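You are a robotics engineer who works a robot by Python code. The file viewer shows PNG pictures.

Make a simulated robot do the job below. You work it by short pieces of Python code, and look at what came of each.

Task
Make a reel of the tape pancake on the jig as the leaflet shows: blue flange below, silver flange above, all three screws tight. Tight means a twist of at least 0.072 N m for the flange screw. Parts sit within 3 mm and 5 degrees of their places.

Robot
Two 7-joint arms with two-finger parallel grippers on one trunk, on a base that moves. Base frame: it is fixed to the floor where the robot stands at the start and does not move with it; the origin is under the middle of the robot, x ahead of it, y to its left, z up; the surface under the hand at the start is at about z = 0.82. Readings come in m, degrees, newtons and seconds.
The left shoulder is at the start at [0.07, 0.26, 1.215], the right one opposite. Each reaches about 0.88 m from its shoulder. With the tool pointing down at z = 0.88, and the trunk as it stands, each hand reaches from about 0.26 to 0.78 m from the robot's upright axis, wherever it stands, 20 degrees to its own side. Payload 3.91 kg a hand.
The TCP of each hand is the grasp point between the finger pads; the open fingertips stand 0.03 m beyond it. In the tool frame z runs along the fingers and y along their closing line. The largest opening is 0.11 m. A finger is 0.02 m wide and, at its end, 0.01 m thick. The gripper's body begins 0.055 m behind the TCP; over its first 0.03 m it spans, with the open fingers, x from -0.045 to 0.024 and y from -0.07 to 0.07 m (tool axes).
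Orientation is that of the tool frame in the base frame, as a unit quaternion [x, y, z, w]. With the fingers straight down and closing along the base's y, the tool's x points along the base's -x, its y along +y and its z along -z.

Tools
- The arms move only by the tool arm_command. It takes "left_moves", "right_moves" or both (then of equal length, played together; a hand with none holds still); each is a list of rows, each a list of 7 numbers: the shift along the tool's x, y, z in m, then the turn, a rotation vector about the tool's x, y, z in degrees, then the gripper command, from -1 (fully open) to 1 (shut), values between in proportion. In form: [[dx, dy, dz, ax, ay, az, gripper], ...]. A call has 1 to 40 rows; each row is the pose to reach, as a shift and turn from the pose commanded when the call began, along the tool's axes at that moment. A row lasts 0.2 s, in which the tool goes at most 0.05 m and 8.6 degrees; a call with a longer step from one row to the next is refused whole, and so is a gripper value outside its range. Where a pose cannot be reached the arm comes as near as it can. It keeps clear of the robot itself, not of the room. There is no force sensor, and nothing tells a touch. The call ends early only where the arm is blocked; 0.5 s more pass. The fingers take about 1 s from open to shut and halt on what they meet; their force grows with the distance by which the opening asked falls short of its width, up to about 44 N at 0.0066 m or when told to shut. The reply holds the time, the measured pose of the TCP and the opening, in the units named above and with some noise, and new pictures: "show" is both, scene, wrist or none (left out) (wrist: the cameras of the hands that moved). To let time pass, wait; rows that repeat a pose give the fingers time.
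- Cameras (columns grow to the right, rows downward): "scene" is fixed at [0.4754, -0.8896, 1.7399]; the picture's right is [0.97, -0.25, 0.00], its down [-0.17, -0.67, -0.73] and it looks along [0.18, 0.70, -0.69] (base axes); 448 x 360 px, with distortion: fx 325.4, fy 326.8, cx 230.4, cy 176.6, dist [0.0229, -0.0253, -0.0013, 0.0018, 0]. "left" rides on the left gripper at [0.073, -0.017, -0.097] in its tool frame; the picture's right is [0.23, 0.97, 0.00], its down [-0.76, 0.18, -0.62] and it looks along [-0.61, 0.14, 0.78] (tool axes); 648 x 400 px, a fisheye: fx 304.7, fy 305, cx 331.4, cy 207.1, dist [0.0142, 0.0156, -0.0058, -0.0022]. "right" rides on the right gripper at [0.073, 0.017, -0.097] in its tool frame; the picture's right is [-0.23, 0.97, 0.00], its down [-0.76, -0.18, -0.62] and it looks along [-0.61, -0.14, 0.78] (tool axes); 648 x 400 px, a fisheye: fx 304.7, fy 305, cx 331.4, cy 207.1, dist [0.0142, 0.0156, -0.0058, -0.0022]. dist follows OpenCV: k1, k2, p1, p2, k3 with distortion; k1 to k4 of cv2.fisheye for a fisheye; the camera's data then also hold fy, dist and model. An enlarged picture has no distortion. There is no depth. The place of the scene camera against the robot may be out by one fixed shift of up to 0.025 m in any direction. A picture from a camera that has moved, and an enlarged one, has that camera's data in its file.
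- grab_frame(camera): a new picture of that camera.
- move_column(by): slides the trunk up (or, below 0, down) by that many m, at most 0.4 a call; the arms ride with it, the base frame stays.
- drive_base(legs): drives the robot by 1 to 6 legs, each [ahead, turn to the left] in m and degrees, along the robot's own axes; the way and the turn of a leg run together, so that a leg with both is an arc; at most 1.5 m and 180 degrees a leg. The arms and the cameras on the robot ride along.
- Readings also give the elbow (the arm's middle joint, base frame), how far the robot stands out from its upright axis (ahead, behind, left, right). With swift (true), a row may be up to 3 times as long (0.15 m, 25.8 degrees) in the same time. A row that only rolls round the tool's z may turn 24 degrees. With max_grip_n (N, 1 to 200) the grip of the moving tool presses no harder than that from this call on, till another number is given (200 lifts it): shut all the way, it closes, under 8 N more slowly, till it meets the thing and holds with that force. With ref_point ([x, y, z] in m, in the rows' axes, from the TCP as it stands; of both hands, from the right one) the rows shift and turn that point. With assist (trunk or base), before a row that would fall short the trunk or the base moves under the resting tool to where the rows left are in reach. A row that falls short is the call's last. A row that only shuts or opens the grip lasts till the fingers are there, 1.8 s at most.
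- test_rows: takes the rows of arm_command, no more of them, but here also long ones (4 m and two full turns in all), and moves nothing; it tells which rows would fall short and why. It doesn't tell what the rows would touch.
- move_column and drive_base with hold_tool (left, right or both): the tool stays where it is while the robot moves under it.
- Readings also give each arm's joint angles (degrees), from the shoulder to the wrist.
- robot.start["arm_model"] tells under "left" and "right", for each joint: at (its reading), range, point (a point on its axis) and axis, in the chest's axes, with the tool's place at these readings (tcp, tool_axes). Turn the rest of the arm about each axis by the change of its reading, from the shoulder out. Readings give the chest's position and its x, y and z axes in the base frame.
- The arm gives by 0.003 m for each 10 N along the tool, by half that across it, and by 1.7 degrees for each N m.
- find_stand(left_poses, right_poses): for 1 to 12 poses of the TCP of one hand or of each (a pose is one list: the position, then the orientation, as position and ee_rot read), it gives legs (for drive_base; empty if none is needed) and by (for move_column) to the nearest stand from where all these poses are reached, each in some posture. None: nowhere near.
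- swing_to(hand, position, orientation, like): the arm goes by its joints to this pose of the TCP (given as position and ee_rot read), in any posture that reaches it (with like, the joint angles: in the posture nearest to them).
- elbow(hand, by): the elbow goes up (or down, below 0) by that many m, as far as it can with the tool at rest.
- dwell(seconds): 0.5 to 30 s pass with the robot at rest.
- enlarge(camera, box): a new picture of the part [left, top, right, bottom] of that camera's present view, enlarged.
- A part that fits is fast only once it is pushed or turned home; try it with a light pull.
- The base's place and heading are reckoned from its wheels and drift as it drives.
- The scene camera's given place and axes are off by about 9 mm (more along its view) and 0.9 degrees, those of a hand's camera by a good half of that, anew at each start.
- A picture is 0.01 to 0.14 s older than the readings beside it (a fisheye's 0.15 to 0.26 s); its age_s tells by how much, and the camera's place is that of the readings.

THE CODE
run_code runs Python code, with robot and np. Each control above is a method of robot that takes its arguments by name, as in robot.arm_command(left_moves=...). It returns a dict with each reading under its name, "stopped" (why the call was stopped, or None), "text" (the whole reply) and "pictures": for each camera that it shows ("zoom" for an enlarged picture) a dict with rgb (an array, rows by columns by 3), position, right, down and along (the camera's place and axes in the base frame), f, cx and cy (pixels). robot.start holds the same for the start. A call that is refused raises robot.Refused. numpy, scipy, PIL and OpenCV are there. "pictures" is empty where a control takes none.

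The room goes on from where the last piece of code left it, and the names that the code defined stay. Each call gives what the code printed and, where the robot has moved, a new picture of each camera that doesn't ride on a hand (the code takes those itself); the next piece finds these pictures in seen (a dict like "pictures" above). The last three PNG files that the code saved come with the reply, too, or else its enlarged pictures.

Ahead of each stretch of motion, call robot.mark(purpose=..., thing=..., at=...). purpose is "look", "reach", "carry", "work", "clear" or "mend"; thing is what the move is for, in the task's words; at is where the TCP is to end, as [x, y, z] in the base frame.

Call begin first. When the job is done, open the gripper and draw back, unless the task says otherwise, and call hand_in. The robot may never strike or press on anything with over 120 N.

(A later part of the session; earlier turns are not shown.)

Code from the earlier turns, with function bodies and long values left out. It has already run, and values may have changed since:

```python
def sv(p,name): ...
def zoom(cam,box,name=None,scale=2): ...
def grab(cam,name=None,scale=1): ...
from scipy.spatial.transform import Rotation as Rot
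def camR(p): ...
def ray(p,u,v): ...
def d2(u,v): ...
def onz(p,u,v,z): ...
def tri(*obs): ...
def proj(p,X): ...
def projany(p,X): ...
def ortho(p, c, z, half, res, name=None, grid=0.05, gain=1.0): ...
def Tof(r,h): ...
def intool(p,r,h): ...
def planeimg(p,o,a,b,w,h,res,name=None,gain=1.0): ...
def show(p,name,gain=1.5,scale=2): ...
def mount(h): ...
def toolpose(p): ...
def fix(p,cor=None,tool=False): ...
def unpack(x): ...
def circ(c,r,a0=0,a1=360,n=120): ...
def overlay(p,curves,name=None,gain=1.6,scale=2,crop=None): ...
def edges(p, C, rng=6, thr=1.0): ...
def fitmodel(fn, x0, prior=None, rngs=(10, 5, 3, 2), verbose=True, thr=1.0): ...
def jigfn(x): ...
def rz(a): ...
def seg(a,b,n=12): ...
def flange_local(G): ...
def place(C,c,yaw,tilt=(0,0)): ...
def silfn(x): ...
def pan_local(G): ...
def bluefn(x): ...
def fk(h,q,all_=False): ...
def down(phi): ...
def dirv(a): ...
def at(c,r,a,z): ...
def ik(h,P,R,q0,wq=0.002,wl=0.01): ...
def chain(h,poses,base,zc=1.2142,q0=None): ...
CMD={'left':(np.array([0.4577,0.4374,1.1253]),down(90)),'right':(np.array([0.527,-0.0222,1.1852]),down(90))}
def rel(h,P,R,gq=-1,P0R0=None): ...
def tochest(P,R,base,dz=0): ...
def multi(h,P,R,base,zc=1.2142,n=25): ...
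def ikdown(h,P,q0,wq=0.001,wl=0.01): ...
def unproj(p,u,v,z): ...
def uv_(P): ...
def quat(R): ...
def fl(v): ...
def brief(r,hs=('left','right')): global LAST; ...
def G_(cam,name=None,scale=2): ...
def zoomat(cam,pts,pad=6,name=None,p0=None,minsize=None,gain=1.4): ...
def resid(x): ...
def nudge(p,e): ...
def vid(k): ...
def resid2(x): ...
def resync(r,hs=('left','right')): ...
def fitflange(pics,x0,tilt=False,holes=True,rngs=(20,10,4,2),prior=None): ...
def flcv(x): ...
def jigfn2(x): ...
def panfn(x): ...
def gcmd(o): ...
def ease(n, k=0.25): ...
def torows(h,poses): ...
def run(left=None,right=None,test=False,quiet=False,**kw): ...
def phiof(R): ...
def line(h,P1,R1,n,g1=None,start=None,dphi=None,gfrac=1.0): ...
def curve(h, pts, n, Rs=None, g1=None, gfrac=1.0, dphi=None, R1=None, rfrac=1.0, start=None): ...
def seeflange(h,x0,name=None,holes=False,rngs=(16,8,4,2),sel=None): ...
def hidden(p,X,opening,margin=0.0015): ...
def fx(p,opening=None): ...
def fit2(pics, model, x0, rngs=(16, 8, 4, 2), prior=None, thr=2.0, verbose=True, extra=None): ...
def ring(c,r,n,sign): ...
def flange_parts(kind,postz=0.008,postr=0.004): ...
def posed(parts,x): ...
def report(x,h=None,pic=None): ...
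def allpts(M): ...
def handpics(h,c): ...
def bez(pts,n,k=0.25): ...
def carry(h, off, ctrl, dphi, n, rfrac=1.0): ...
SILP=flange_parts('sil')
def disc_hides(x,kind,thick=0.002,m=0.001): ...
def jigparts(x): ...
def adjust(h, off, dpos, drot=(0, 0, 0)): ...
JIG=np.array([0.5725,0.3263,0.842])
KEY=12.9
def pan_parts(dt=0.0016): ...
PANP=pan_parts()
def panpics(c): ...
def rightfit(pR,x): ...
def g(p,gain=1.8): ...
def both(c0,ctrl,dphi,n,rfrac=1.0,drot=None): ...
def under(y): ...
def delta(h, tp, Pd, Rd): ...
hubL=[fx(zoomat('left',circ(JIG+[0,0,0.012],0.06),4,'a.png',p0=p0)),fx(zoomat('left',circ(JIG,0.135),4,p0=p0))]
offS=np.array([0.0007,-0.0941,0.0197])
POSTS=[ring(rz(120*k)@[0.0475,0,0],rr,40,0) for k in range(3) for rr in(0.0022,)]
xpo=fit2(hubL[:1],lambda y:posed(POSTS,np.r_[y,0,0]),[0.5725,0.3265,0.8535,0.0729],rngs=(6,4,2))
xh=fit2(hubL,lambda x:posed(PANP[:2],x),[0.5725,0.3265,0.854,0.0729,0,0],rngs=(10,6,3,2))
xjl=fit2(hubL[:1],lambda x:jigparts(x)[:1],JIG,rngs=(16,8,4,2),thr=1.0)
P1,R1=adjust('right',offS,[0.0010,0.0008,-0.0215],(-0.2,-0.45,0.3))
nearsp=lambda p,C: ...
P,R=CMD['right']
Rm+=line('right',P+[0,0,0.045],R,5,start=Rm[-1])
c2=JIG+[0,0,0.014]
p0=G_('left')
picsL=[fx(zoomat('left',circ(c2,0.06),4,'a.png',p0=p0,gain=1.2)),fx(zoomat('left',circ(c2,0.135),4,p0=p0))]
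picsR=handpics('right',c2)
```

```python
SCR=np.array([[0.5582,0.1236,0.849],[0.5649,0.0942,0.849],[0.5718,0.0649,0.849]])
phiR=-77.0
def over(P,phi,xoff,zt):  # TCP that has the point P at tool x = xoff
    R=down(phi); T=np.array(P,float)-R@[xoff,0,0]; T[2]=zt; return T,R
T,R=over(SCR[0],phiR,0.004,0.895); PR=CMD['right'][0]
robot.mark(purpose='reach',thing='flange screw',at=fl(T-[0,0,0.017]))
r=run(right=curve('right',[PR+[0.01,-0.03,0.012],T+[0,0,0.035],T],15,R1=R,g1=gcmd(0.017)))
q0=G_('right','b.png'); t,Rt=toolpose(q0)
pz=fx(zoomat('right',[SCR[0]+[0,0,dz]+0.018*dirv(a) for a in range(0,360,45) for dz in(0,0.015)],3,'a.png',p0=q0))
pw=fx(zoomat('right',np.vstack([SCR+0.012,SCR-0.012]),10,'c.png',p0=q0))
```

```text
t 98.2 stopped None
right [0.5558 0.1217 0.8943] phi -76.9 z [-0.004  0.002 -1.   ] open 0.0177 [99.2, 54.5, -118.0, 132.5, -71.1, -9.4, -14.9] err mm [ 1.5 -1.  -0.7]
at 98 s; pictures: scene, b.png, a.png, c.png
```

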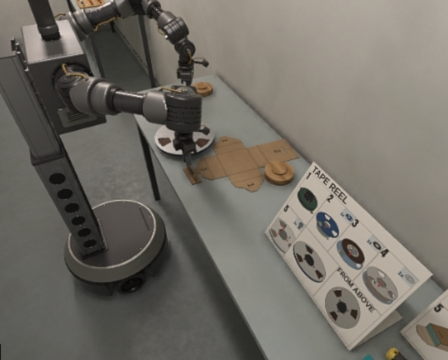

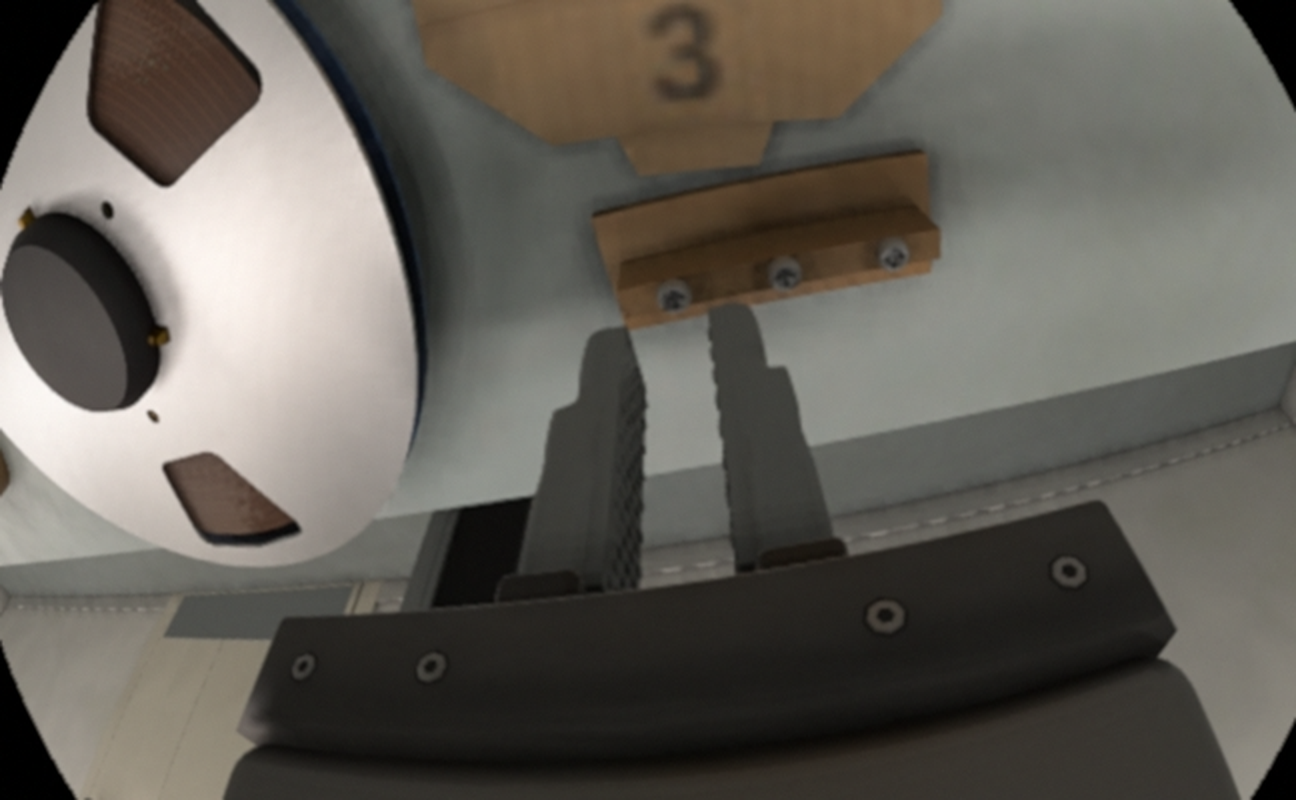

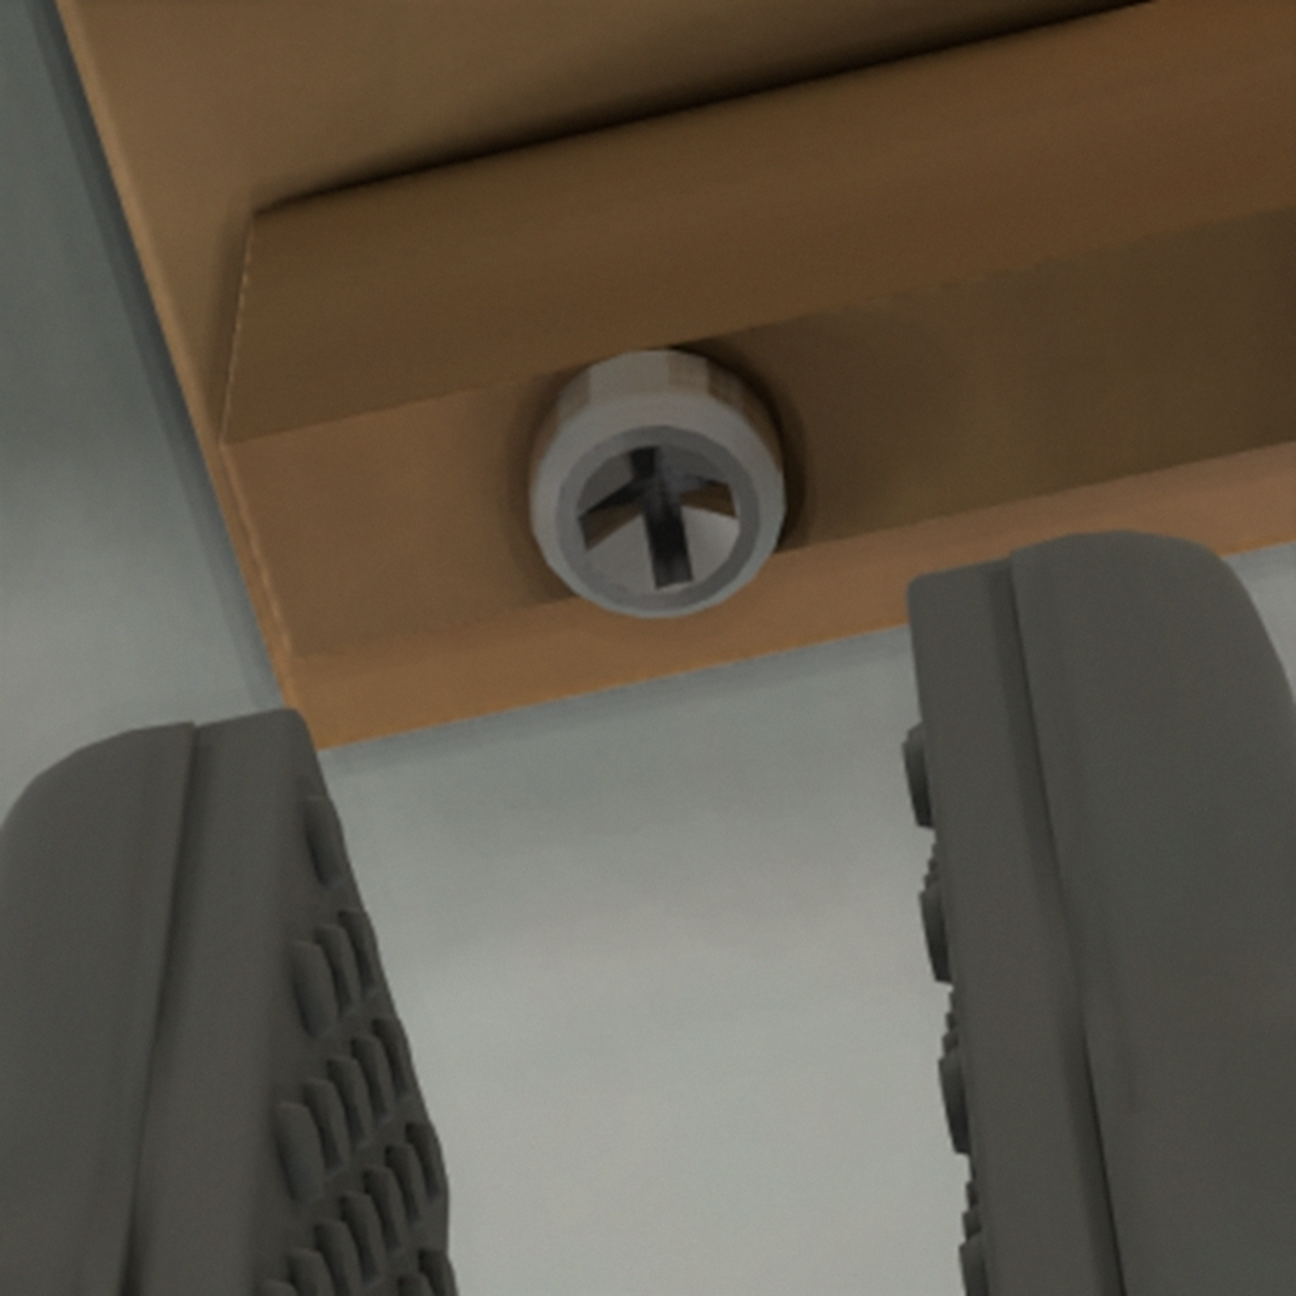

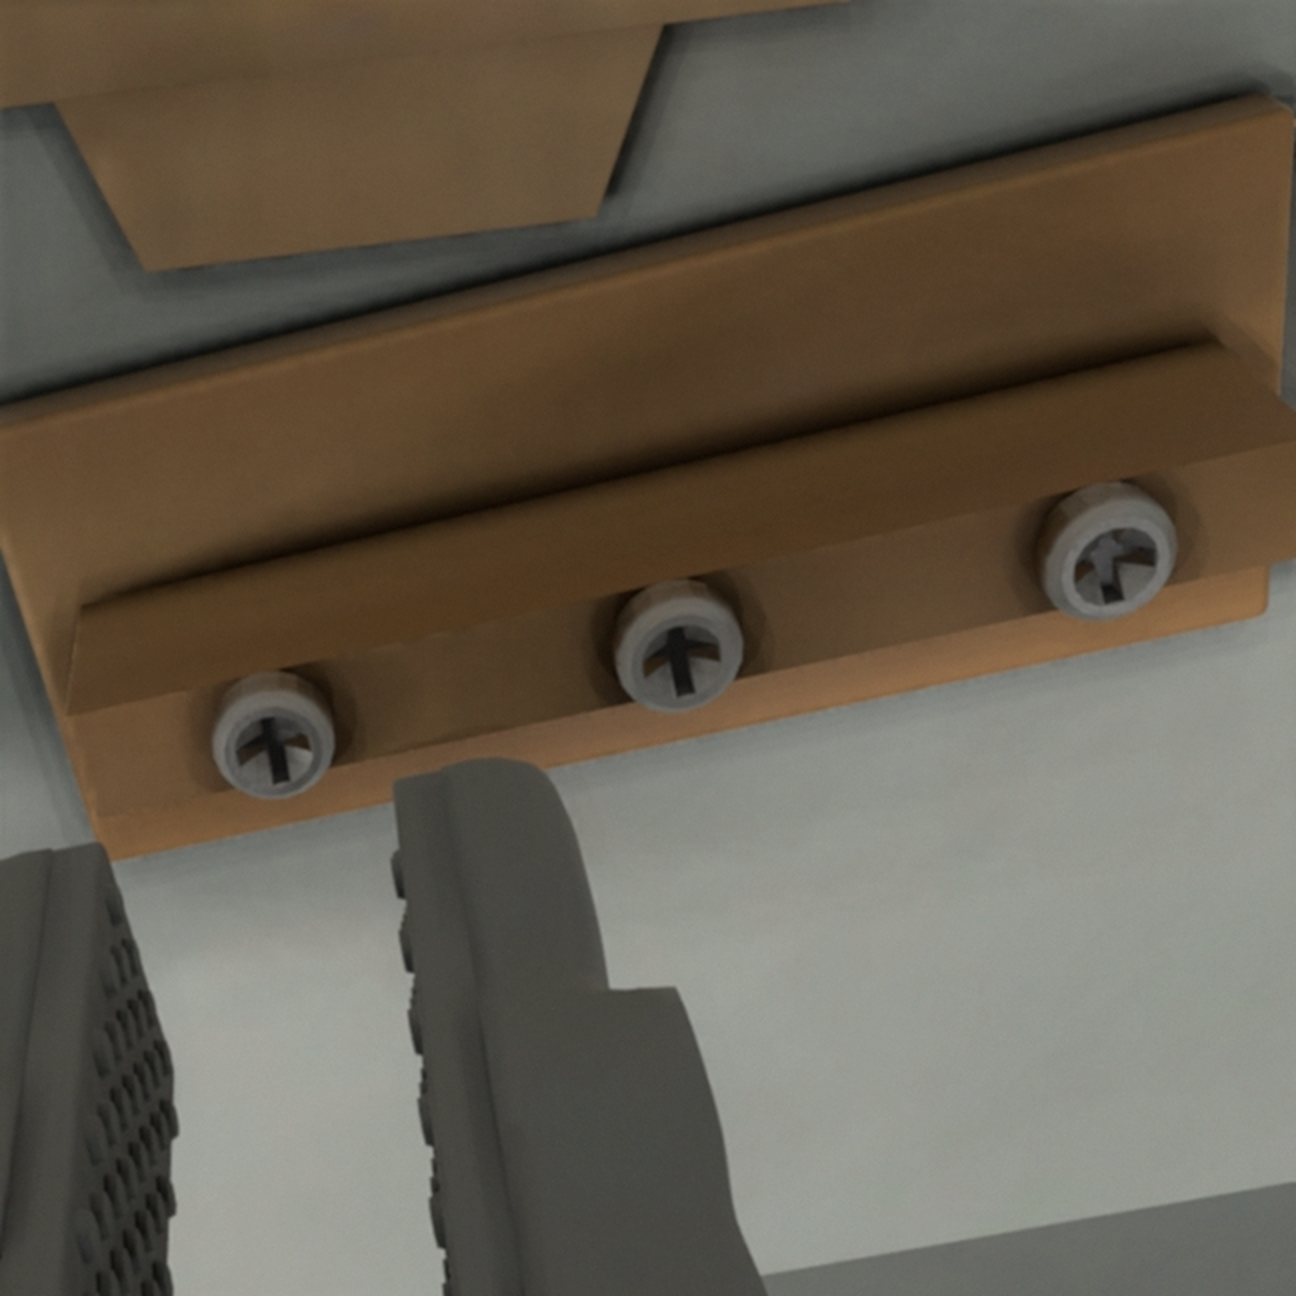

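```python
def headparts(c,r1=0.00295,r2=0.0037): return [ring(np.array(c),r1,60,0),ring(np.array(c),r2,60,0)]
z0=0.849
A=np.array([onz(pw,*d2(*uv),z0) for uv in((274,752),(680,663),(1113,566))]); print(A,np.linalg.norm(np.diff(A,axis=0),axis=1))
def m3(y): return sum([headparts(y[:3]+k*0.03*dirv(y[3]*1000),y[4],y[5]) for k in range(3)],[])
y=fit2([pw,pz],m3,np.r_[A[0],-0.077,0.00295,0.0037],rngs=(4,3,2),thr=1.0); print(y)
t,Rt=pz['tool']; print('tool mm',Rt.T@(y[:3]-t)*1000)
HR1,HR2=y[4:6]; SCR=np.array([y[:3]+k*0.03*dirv(y[3]*1000) for k in range(3)])
c=y[:3]
overlay(pz,[allpts(m3(y)),circ(c-[0,0,0.0037],0.00465,n=60),circ(c-[0,0,0.0011],0.00465,n=60)],'a.png')
for uv in((222,444),(295,656),(1290,208),(1290,442)):
    for zz in(-0.0037,): print(((onz(pz,*d2(*uv),c[2]+zz)-c)@rz(13)*1000).round(2))
```

```text
[[0.56   0.1229 0.849 ]
 [0.5669 0.0945 0.849 ]
 [0.5739 0.0658 0.849 ]] [0.0293 0.0295]
  n 345 med 0.43 inl 0.64
[ 0.5597  0.1229  0.8484 -0.0767  0.0029  0.0036]
tool mm [ 4.2976  0.9275 47.8218]
[ 4.44 14.63 -3.7 ]
[-4.31 14.38 -3.7 ]
[  4.64 -23.1   -3.7 ]
[ -4.05 -21.94  -3.7 ]
at 98 s; pictures: a.png
```

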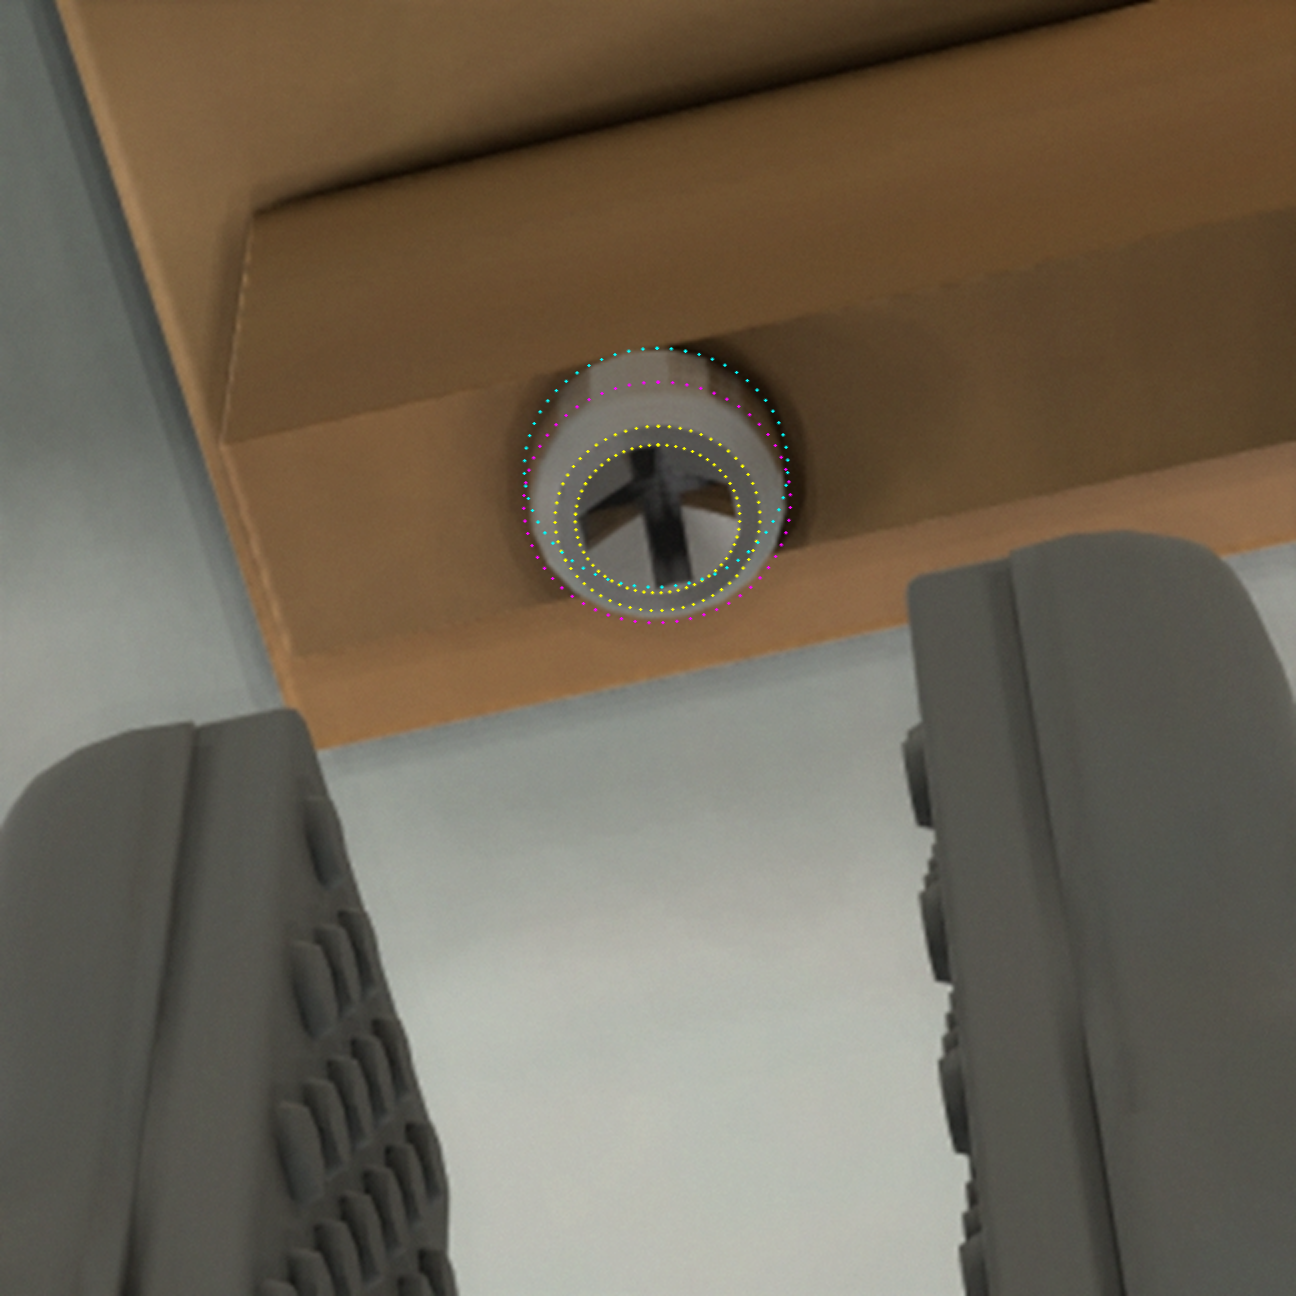

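```python
def fithead(pics,c,z=None,rngs=(5,3,2),v=False):
    y=fit2(pics,lambda y:headparts([y[0],y[1],c[2]],y[2]*0.8,y[2]),[c[0],c[1],0.0036],rngs=rngs,thr=1.0,verbose=v); return np.array([y[0],y[1],c[2]]),y[2]
H=[fithead([pw],a,v=True) for a in A]; print(H)
dist=np.linalg.norm(H[0][0]-H[2][0]); o=pw['position']; k=0.0601/dist; SCR=np.array([o+(h[0]-o)*k for h in H]); print(dist,SCR,[h[1]*k for h in H]); print('tool mm',Rt.T@(SCR[0]-t)*1000)
overlay(pw,[allpts(headparts(h[0],h[1]*0.8,h[1])) for h in H],'a.png');
```

```text
n 97 med 0.26 inl 0.79
  n 71 med 0.44 inl 0.66
  n 103 med 0.26 inl 0.78
[(array([0.56 , 0.123, 0.849]), np.float64(0.003515570813407509)), (array([0.5668, 0.0941, 0.849 ]), np.float64(0.003670957383011344)), (array([0.5739, 0.0657, 0.849 ]), np.float64(0.003527806838414544))]
0.058982804282449446 [[0.5586 0.1229 0.8463]
 [0.5655 0.0935 0.8463]
 [0.5727 0.0645 0.8463]] [np.float64(0.0035821593845218403), np.float64(0.0037404891375201945), np.float64(0.003594627172580904)]
tool mm [ 3.2999  0.6983 49.8733]
at 98 s; pictures: a.png
```

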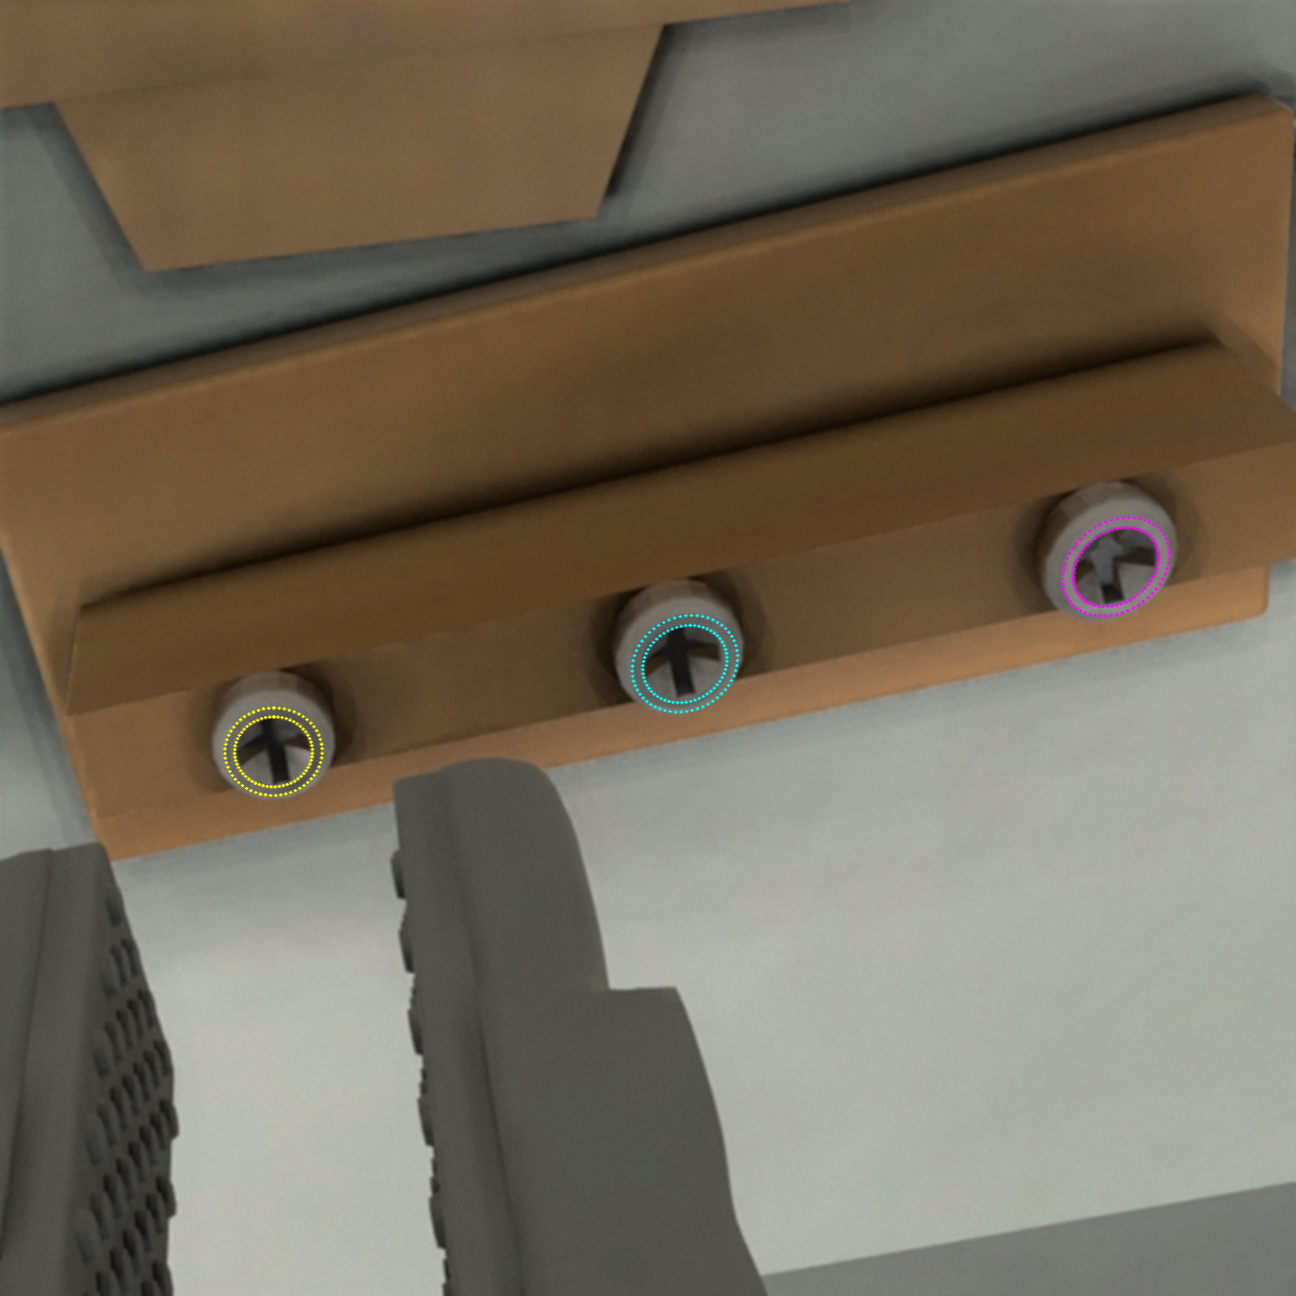

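```python
def toolmove(h,d,drot=(0,0,0)):
    P0,R0=CMD[h]; return P0+R0@np.array(d),R0@Rot.from_rotvec(np.radians(drot)).as_matrix()
def rackview(idx,name=None,name2=None):
    q0=G_('right'); t,Rt=toolpose(q0)
    pz=fx(zoomat('right',[t+Rt@[a,b,0.032] for a in(-0.012,0.016) for b in(-0.016,0.016)],3,name,p0=q0))
    pw=fx(zoomat('right',np.vstack([SCR+0.012,SCR-0.012]),10,name2,p0=q0)); return pz,pw
P1,R1=toolmove('right',[-0.0003,0.0008,0.0205])
r=run(right=line('right',P1,R1,5))
pz,pw=rackview(0,'a.png')
H=[fithead([pw],a,rngs=(14,8,5,3,2),v=True) for a in SCR]; t,Rt=pw['tool']
dist=np.linalg.norm(H[0][0]-H[2][0]); o=pw['position']; k=0.0601/dist; S_=np.array([o+(h[0]-o)*k for h in H]); print(dist,S_,[h[1]*k for h in H]); print('tool mm',Rt.T@(S_[0]-t)*1000,t)
overlay(pw,[allpts(headparts(h[0],h[1]*0.8,h[1])) for h in H],'b.png');
p=zoomat('scene',SCR,10,'c.png',minsize=50)
```

```text
t 99.4 stopped None
right [0.5542 0.1214 0.8757] phi -77.0 z [-0.002  0.002 -1.   ] open 0.0177 [96.1, 54.3, -118.4, 130.9, -69.5, -12.1, -16.4] err mm [ 0.  -0.5  1.2]
  n 71 med 0.73 inl 0.48
  n 62 med 0.77 inl 0.5
  n 57 med 0.74 inl 0.47
0.06180129072702078 [[0.5593 0.1235 0.8498]
 [0.5663 0.0955 0.8498]
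 [0.5741 0.0653 0.8498]] [np.float64(0.0032578453162031324), np.float64(0.003079318553931555), np.float64(0.004056968443377383)]
tool mm [ 5.0346 -1.5454 27.7228] [0.5549 0.1209 0.8775]
at 99 s; pictures: scene, a.png, b.png, c.png
```

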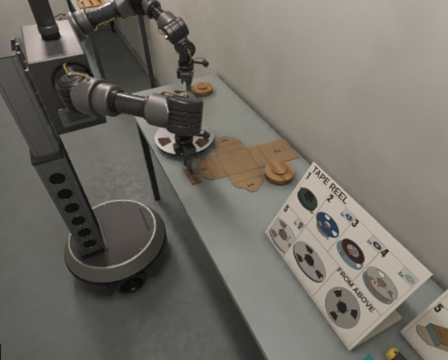

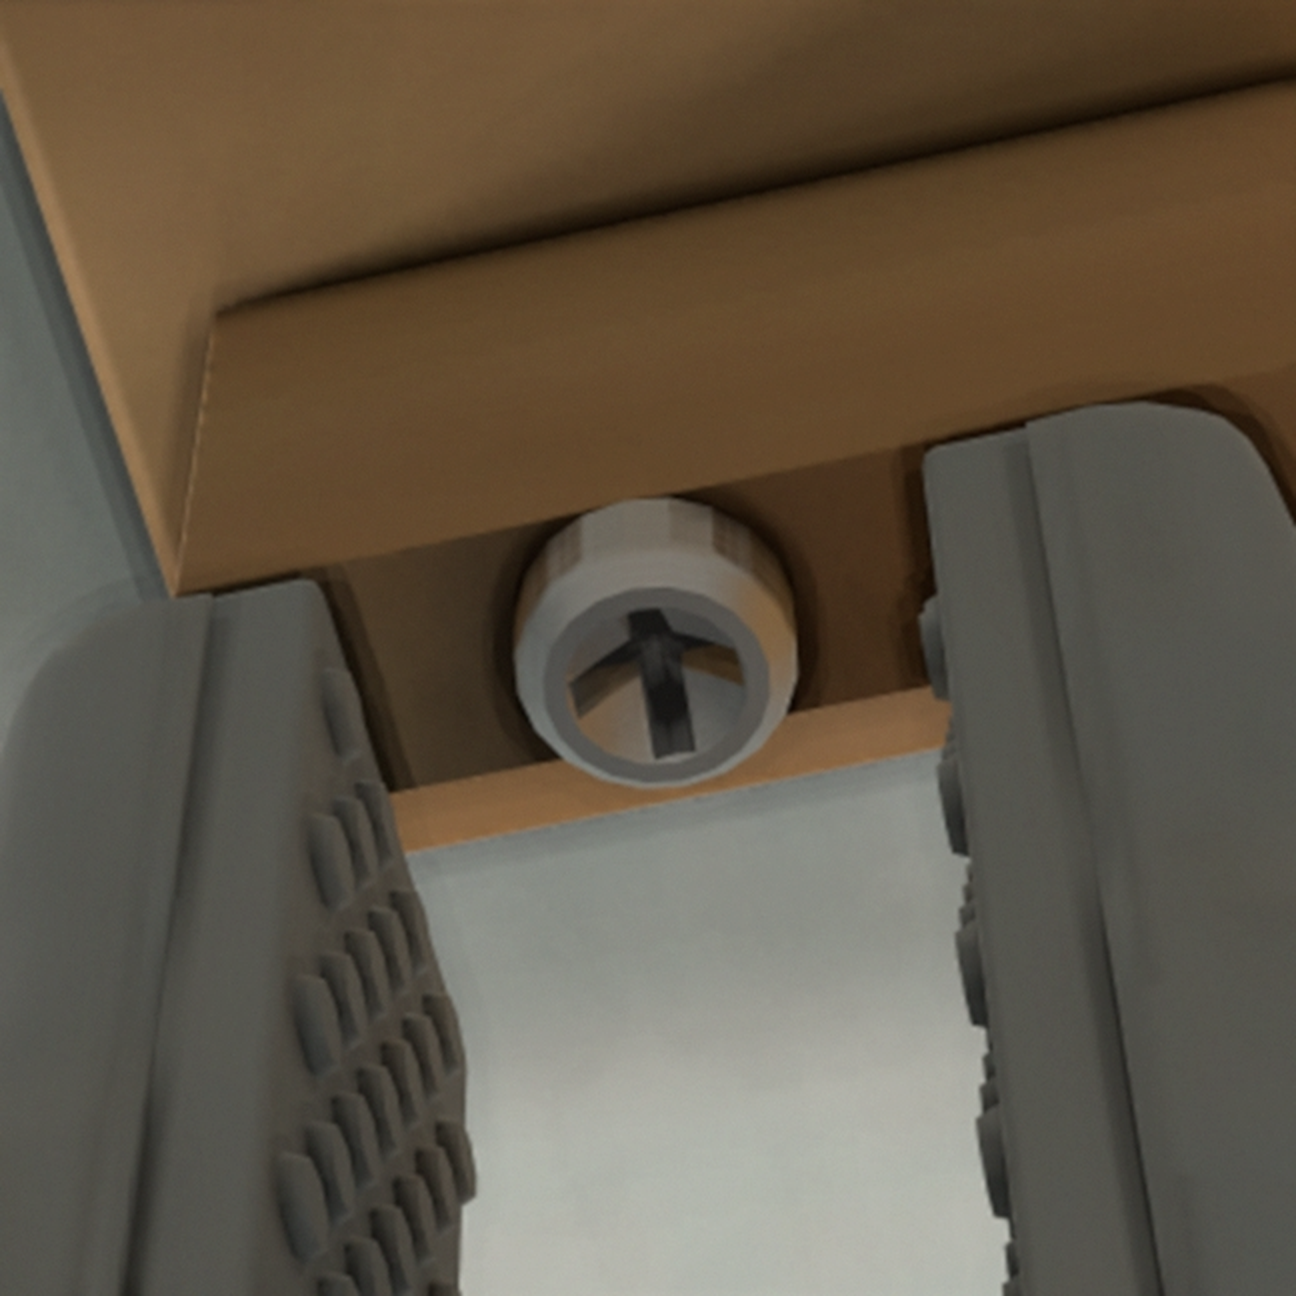

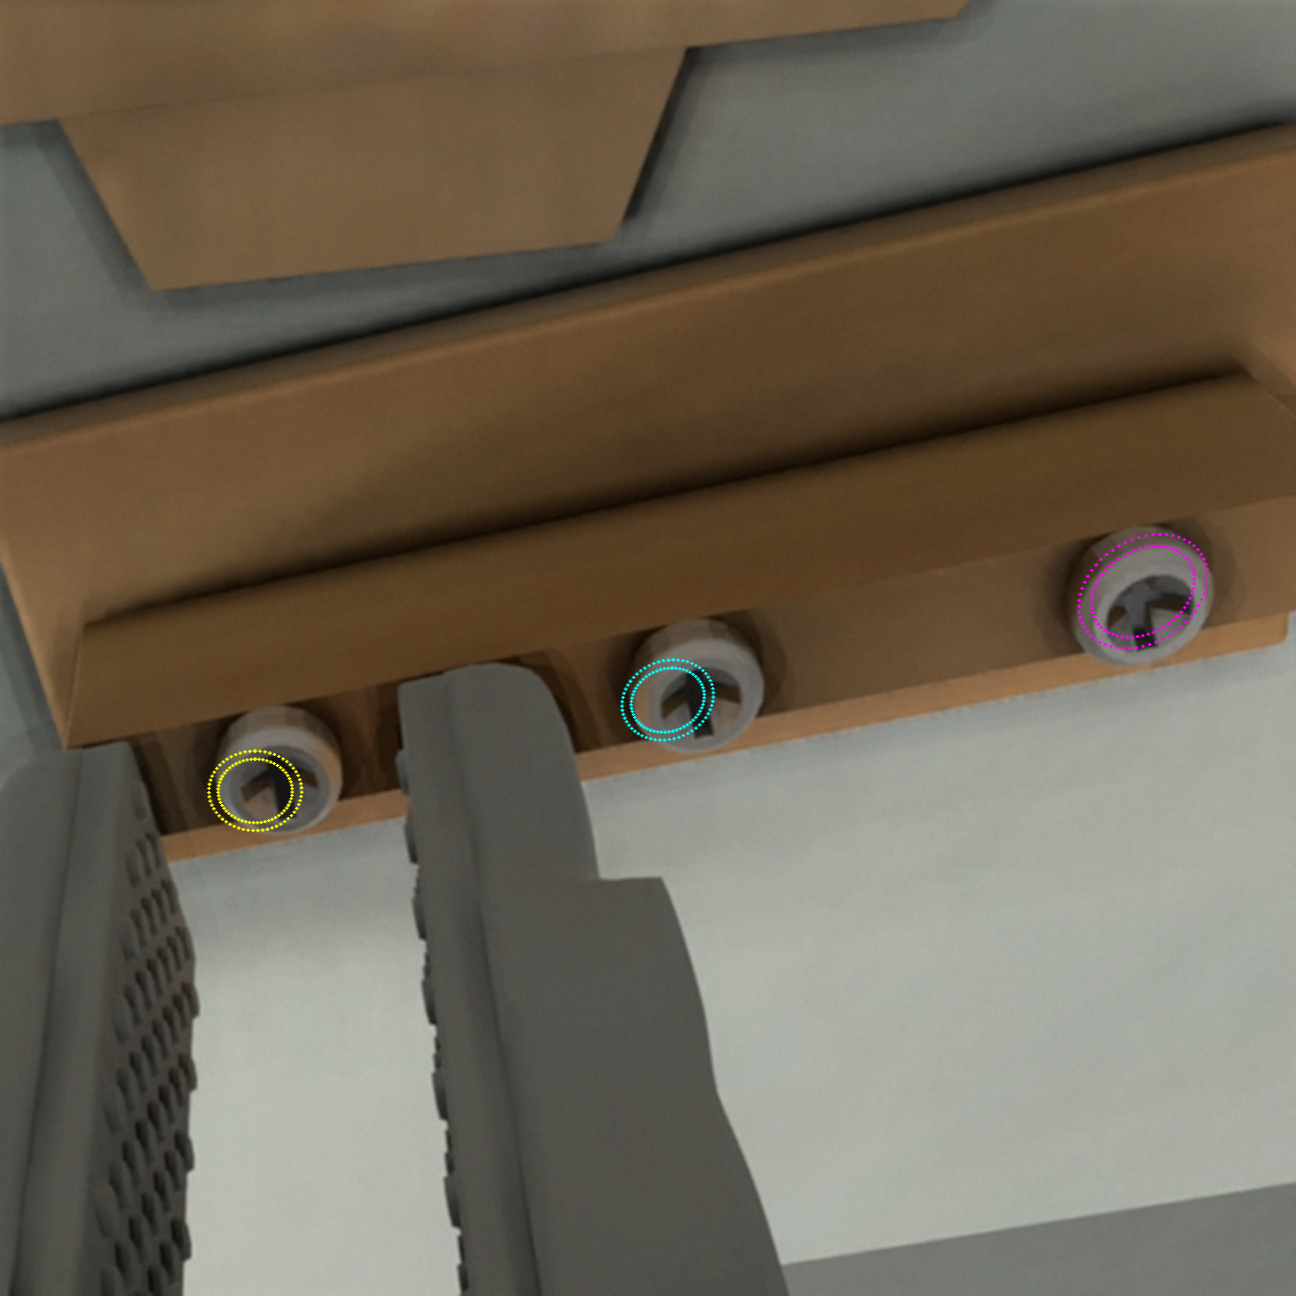

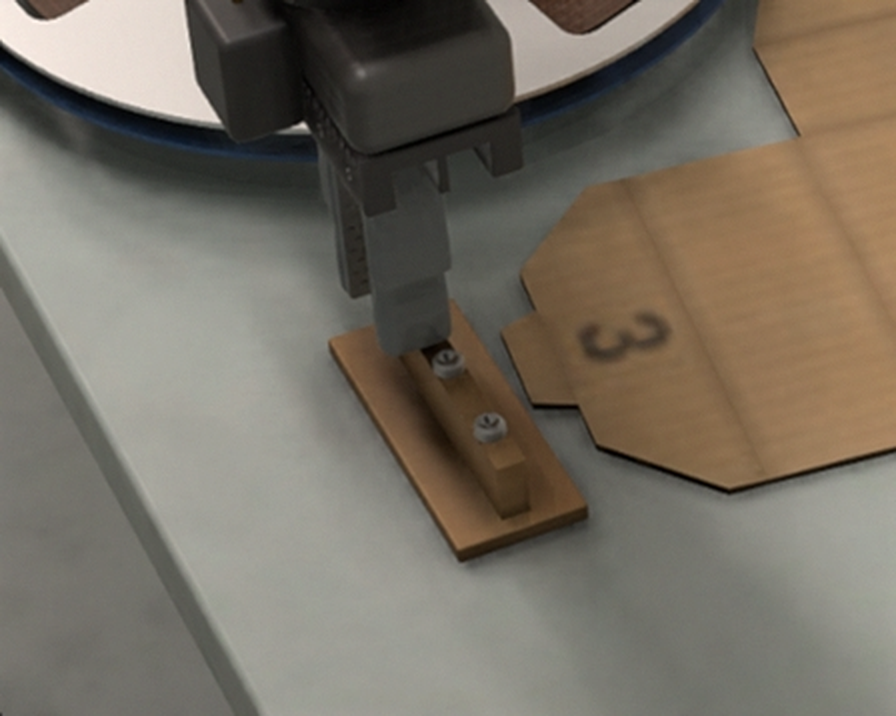

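```python
A=np.array([onz(pw,*d2(*uv),0.847) for uv in((280,789),(702,705),(1148,612))])
H=[fithead([pw],a,rngs=(3,2,2),v=True) for a in A]
dist=np.linalg.norm(H[0][0]-H[2][0]); o=pw['position']; k=0.0601/dist; S_=np.array([o+(h[0]-o)*k for h in H]); print(dist,S_,[h[1]*k for h in H]); print('tool mm',Rt.T@(S_[0]-t)*1000,t)
h=fithead([pz],S_[0],rngs=(4,3,2),v=True); print(h,Rt.T@(h[0]-t)*1000)
c=h[0]
overlay(pz,[allpts(headparts(c,h[1]*0.8,h[1])),circ(c-[0,0,0.0039],0.0045,n=60),circ(c-[0,0,0.0012],0.0045,n=60),np.array([t+Rt@[0.0096,s_*0.00885,0.03] for s_ in(1,-1)])],'a.png');
```

```text
n 103 med 0.21 inl 0.86
  n 81 med 0.29 inl 0.69
  n 105 med 0.27 inl 0.71
0.06025088498252484 [[0.5579 0.1218 0.8473]
 [0.5646 0.0925 0.8473]
 [0.5713 0.0632 0.8473]] [np.float64(0.0035709036776290326), np.float64(0.003579224512626927), np.float64(0.003607334082086936)]
tool mm [ 3.3405 -0.1521 30.1865] [0.5549 0.1209 0.8775]
  n 107 med 0.26 inl 0.86
(array([0.5579, 0.1218, 0.8473]), np.float64(0.0036026236300196347)) [ 3.3412 -0.1423 30.1865]
at 99 s; pictures: a.png
```

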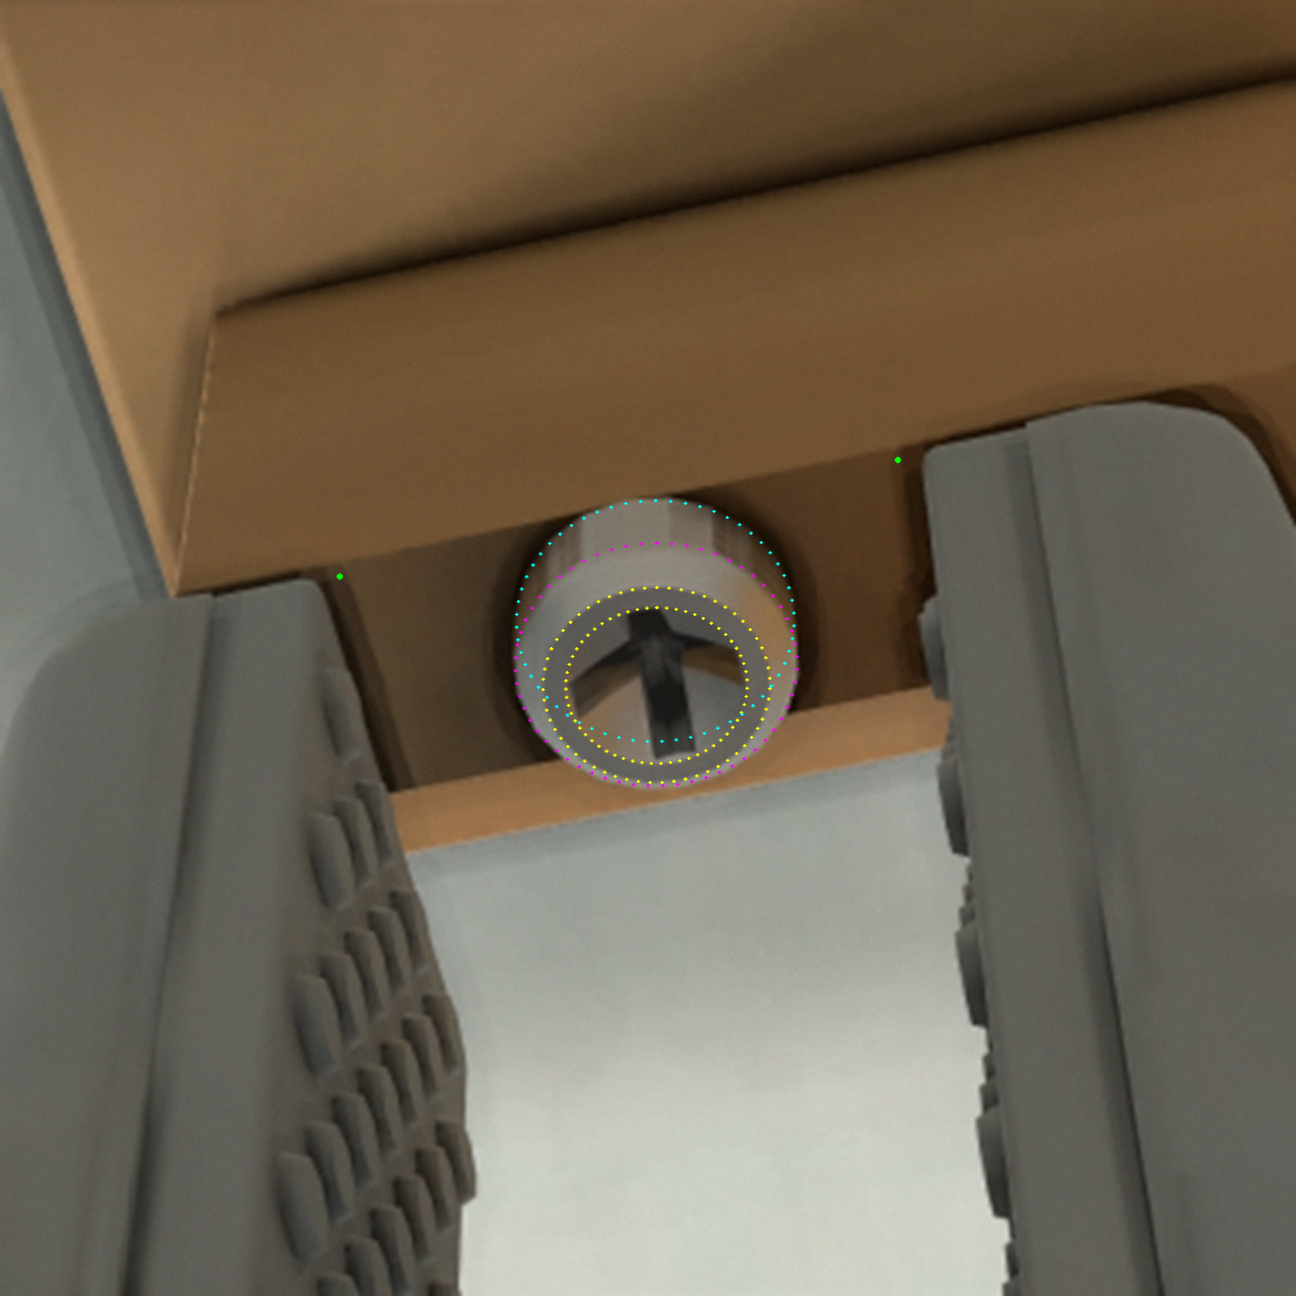

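```python
SCR=S_.copy()
P1,R1=toolmove('right',[-0.0004,0,0.0022])
Rm=line('right',P1,R1,3)+[(P1,R1,1.0)]
r=run(right=Rm,max_grip_n=14)
def handscrew(name=None,c_tool=(0.0037,0,0.0283),pic=None):
    q0=G_('right'); t,Rt=toolpose(q0)
    return fx(zoomat('right',[t+Rt@[a,b,0.033] for a in(-0.014,0.016) for b in(-0.013,0.013)],3,name,p0=q0,gain=1.6))
pz=handscrew('a.png')
```

```text
t 101.1 stopped None
right [0.5538 0.1214 0.8757] phi -76.9 z [ 0.006  0.001 -1.   ] open 0.0078 [95.9, 54.5, -118.4, 131.1, -69.5, -12.8, -16.5] err mm [-0.  -0.4  3.4]
at 101 s; pictures: scene, a.png
```

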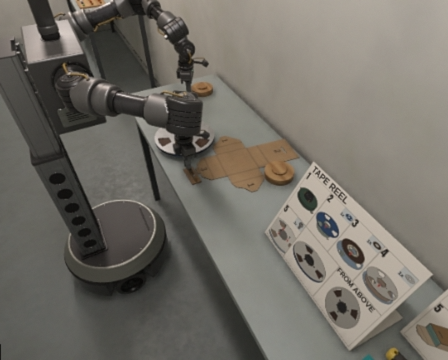

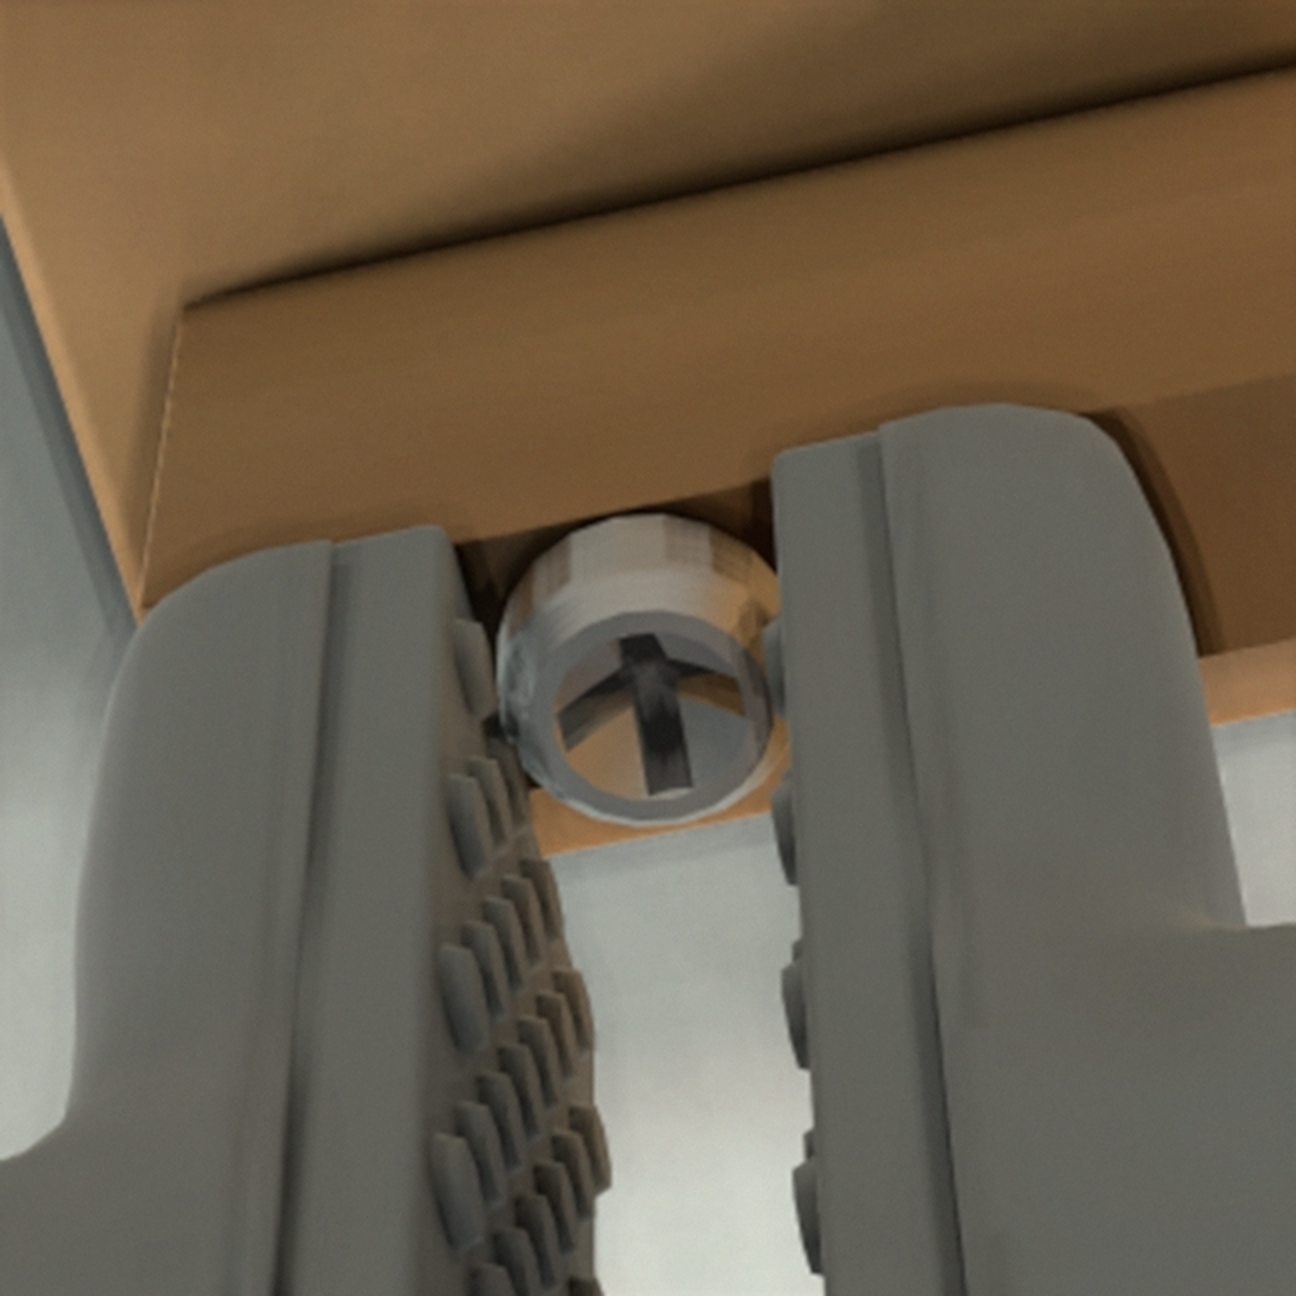

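```python
FC=np.array([0.573,0.326,0.8565]); FA=72.9
def hole(a): return at(FC,0.0475,a,FC[2])
T,R=over(hole(192.9),-77,0.0032,0.908); PR=CMD['right'][0]
Rm=line('right',PR+[0,0,0.02],CMD['right'][1],4)[:3]
Rm=curve('right',[PR+[0,0,0.085],PR+[0,0,0.06],T+[0,-0.005,0.02],T],16,R1=R)
print(np.array([p[0]-PR for p in Rm[:6]])*1000)
robot.mark(purpose='carry',thing='flange screw',at=fl(T-[0,0,0.012]))
```

```text
[[-0.0001  0.0003  2.5502]
 [-0.0039  0.024  10.2006]
 [-0.0557  0.3467 22.9461]
 [-0.4853  3.0218 40.54  ]
 [-2.5461 15.8729 55.4108]
 [-5.6803 35.4592 59.7219]]
at 101 s; pictures: none, as the robot has not moved
```

```python
Rm=curve('right',[PR+[0,0,0.055],PR+[0,0,0.045],T+[0,-0.005,0.015],T],16,R1=R)
r=run(right=Rm)
pz=handscrew('a.png')
p0=G_('left'); pl=fx(zoomat('left',[hole(192.9)+[0,0,dz]+0.012*dirv(a) for a in range(0,360,45) for dz in(0,0.035)],3,'b.png',p0=p0))
ps=fx(zoomat('scene',[hole(192.9)+[0,0,0.015]],3,'c.png',minsize=40))
```

```text
t 104.6 stopped None
right [0.5227 0.3153 0.9084] phi -77.0 z [ 0.  0. -1.] open 0.0 [98.4, 19.6, -111.2, 129.4, -70.8, -5.3, 17.7] err mm [-0.9  0.6  0.4]
at 105 s; pictures: scene, a.png, b.png, c.png
```

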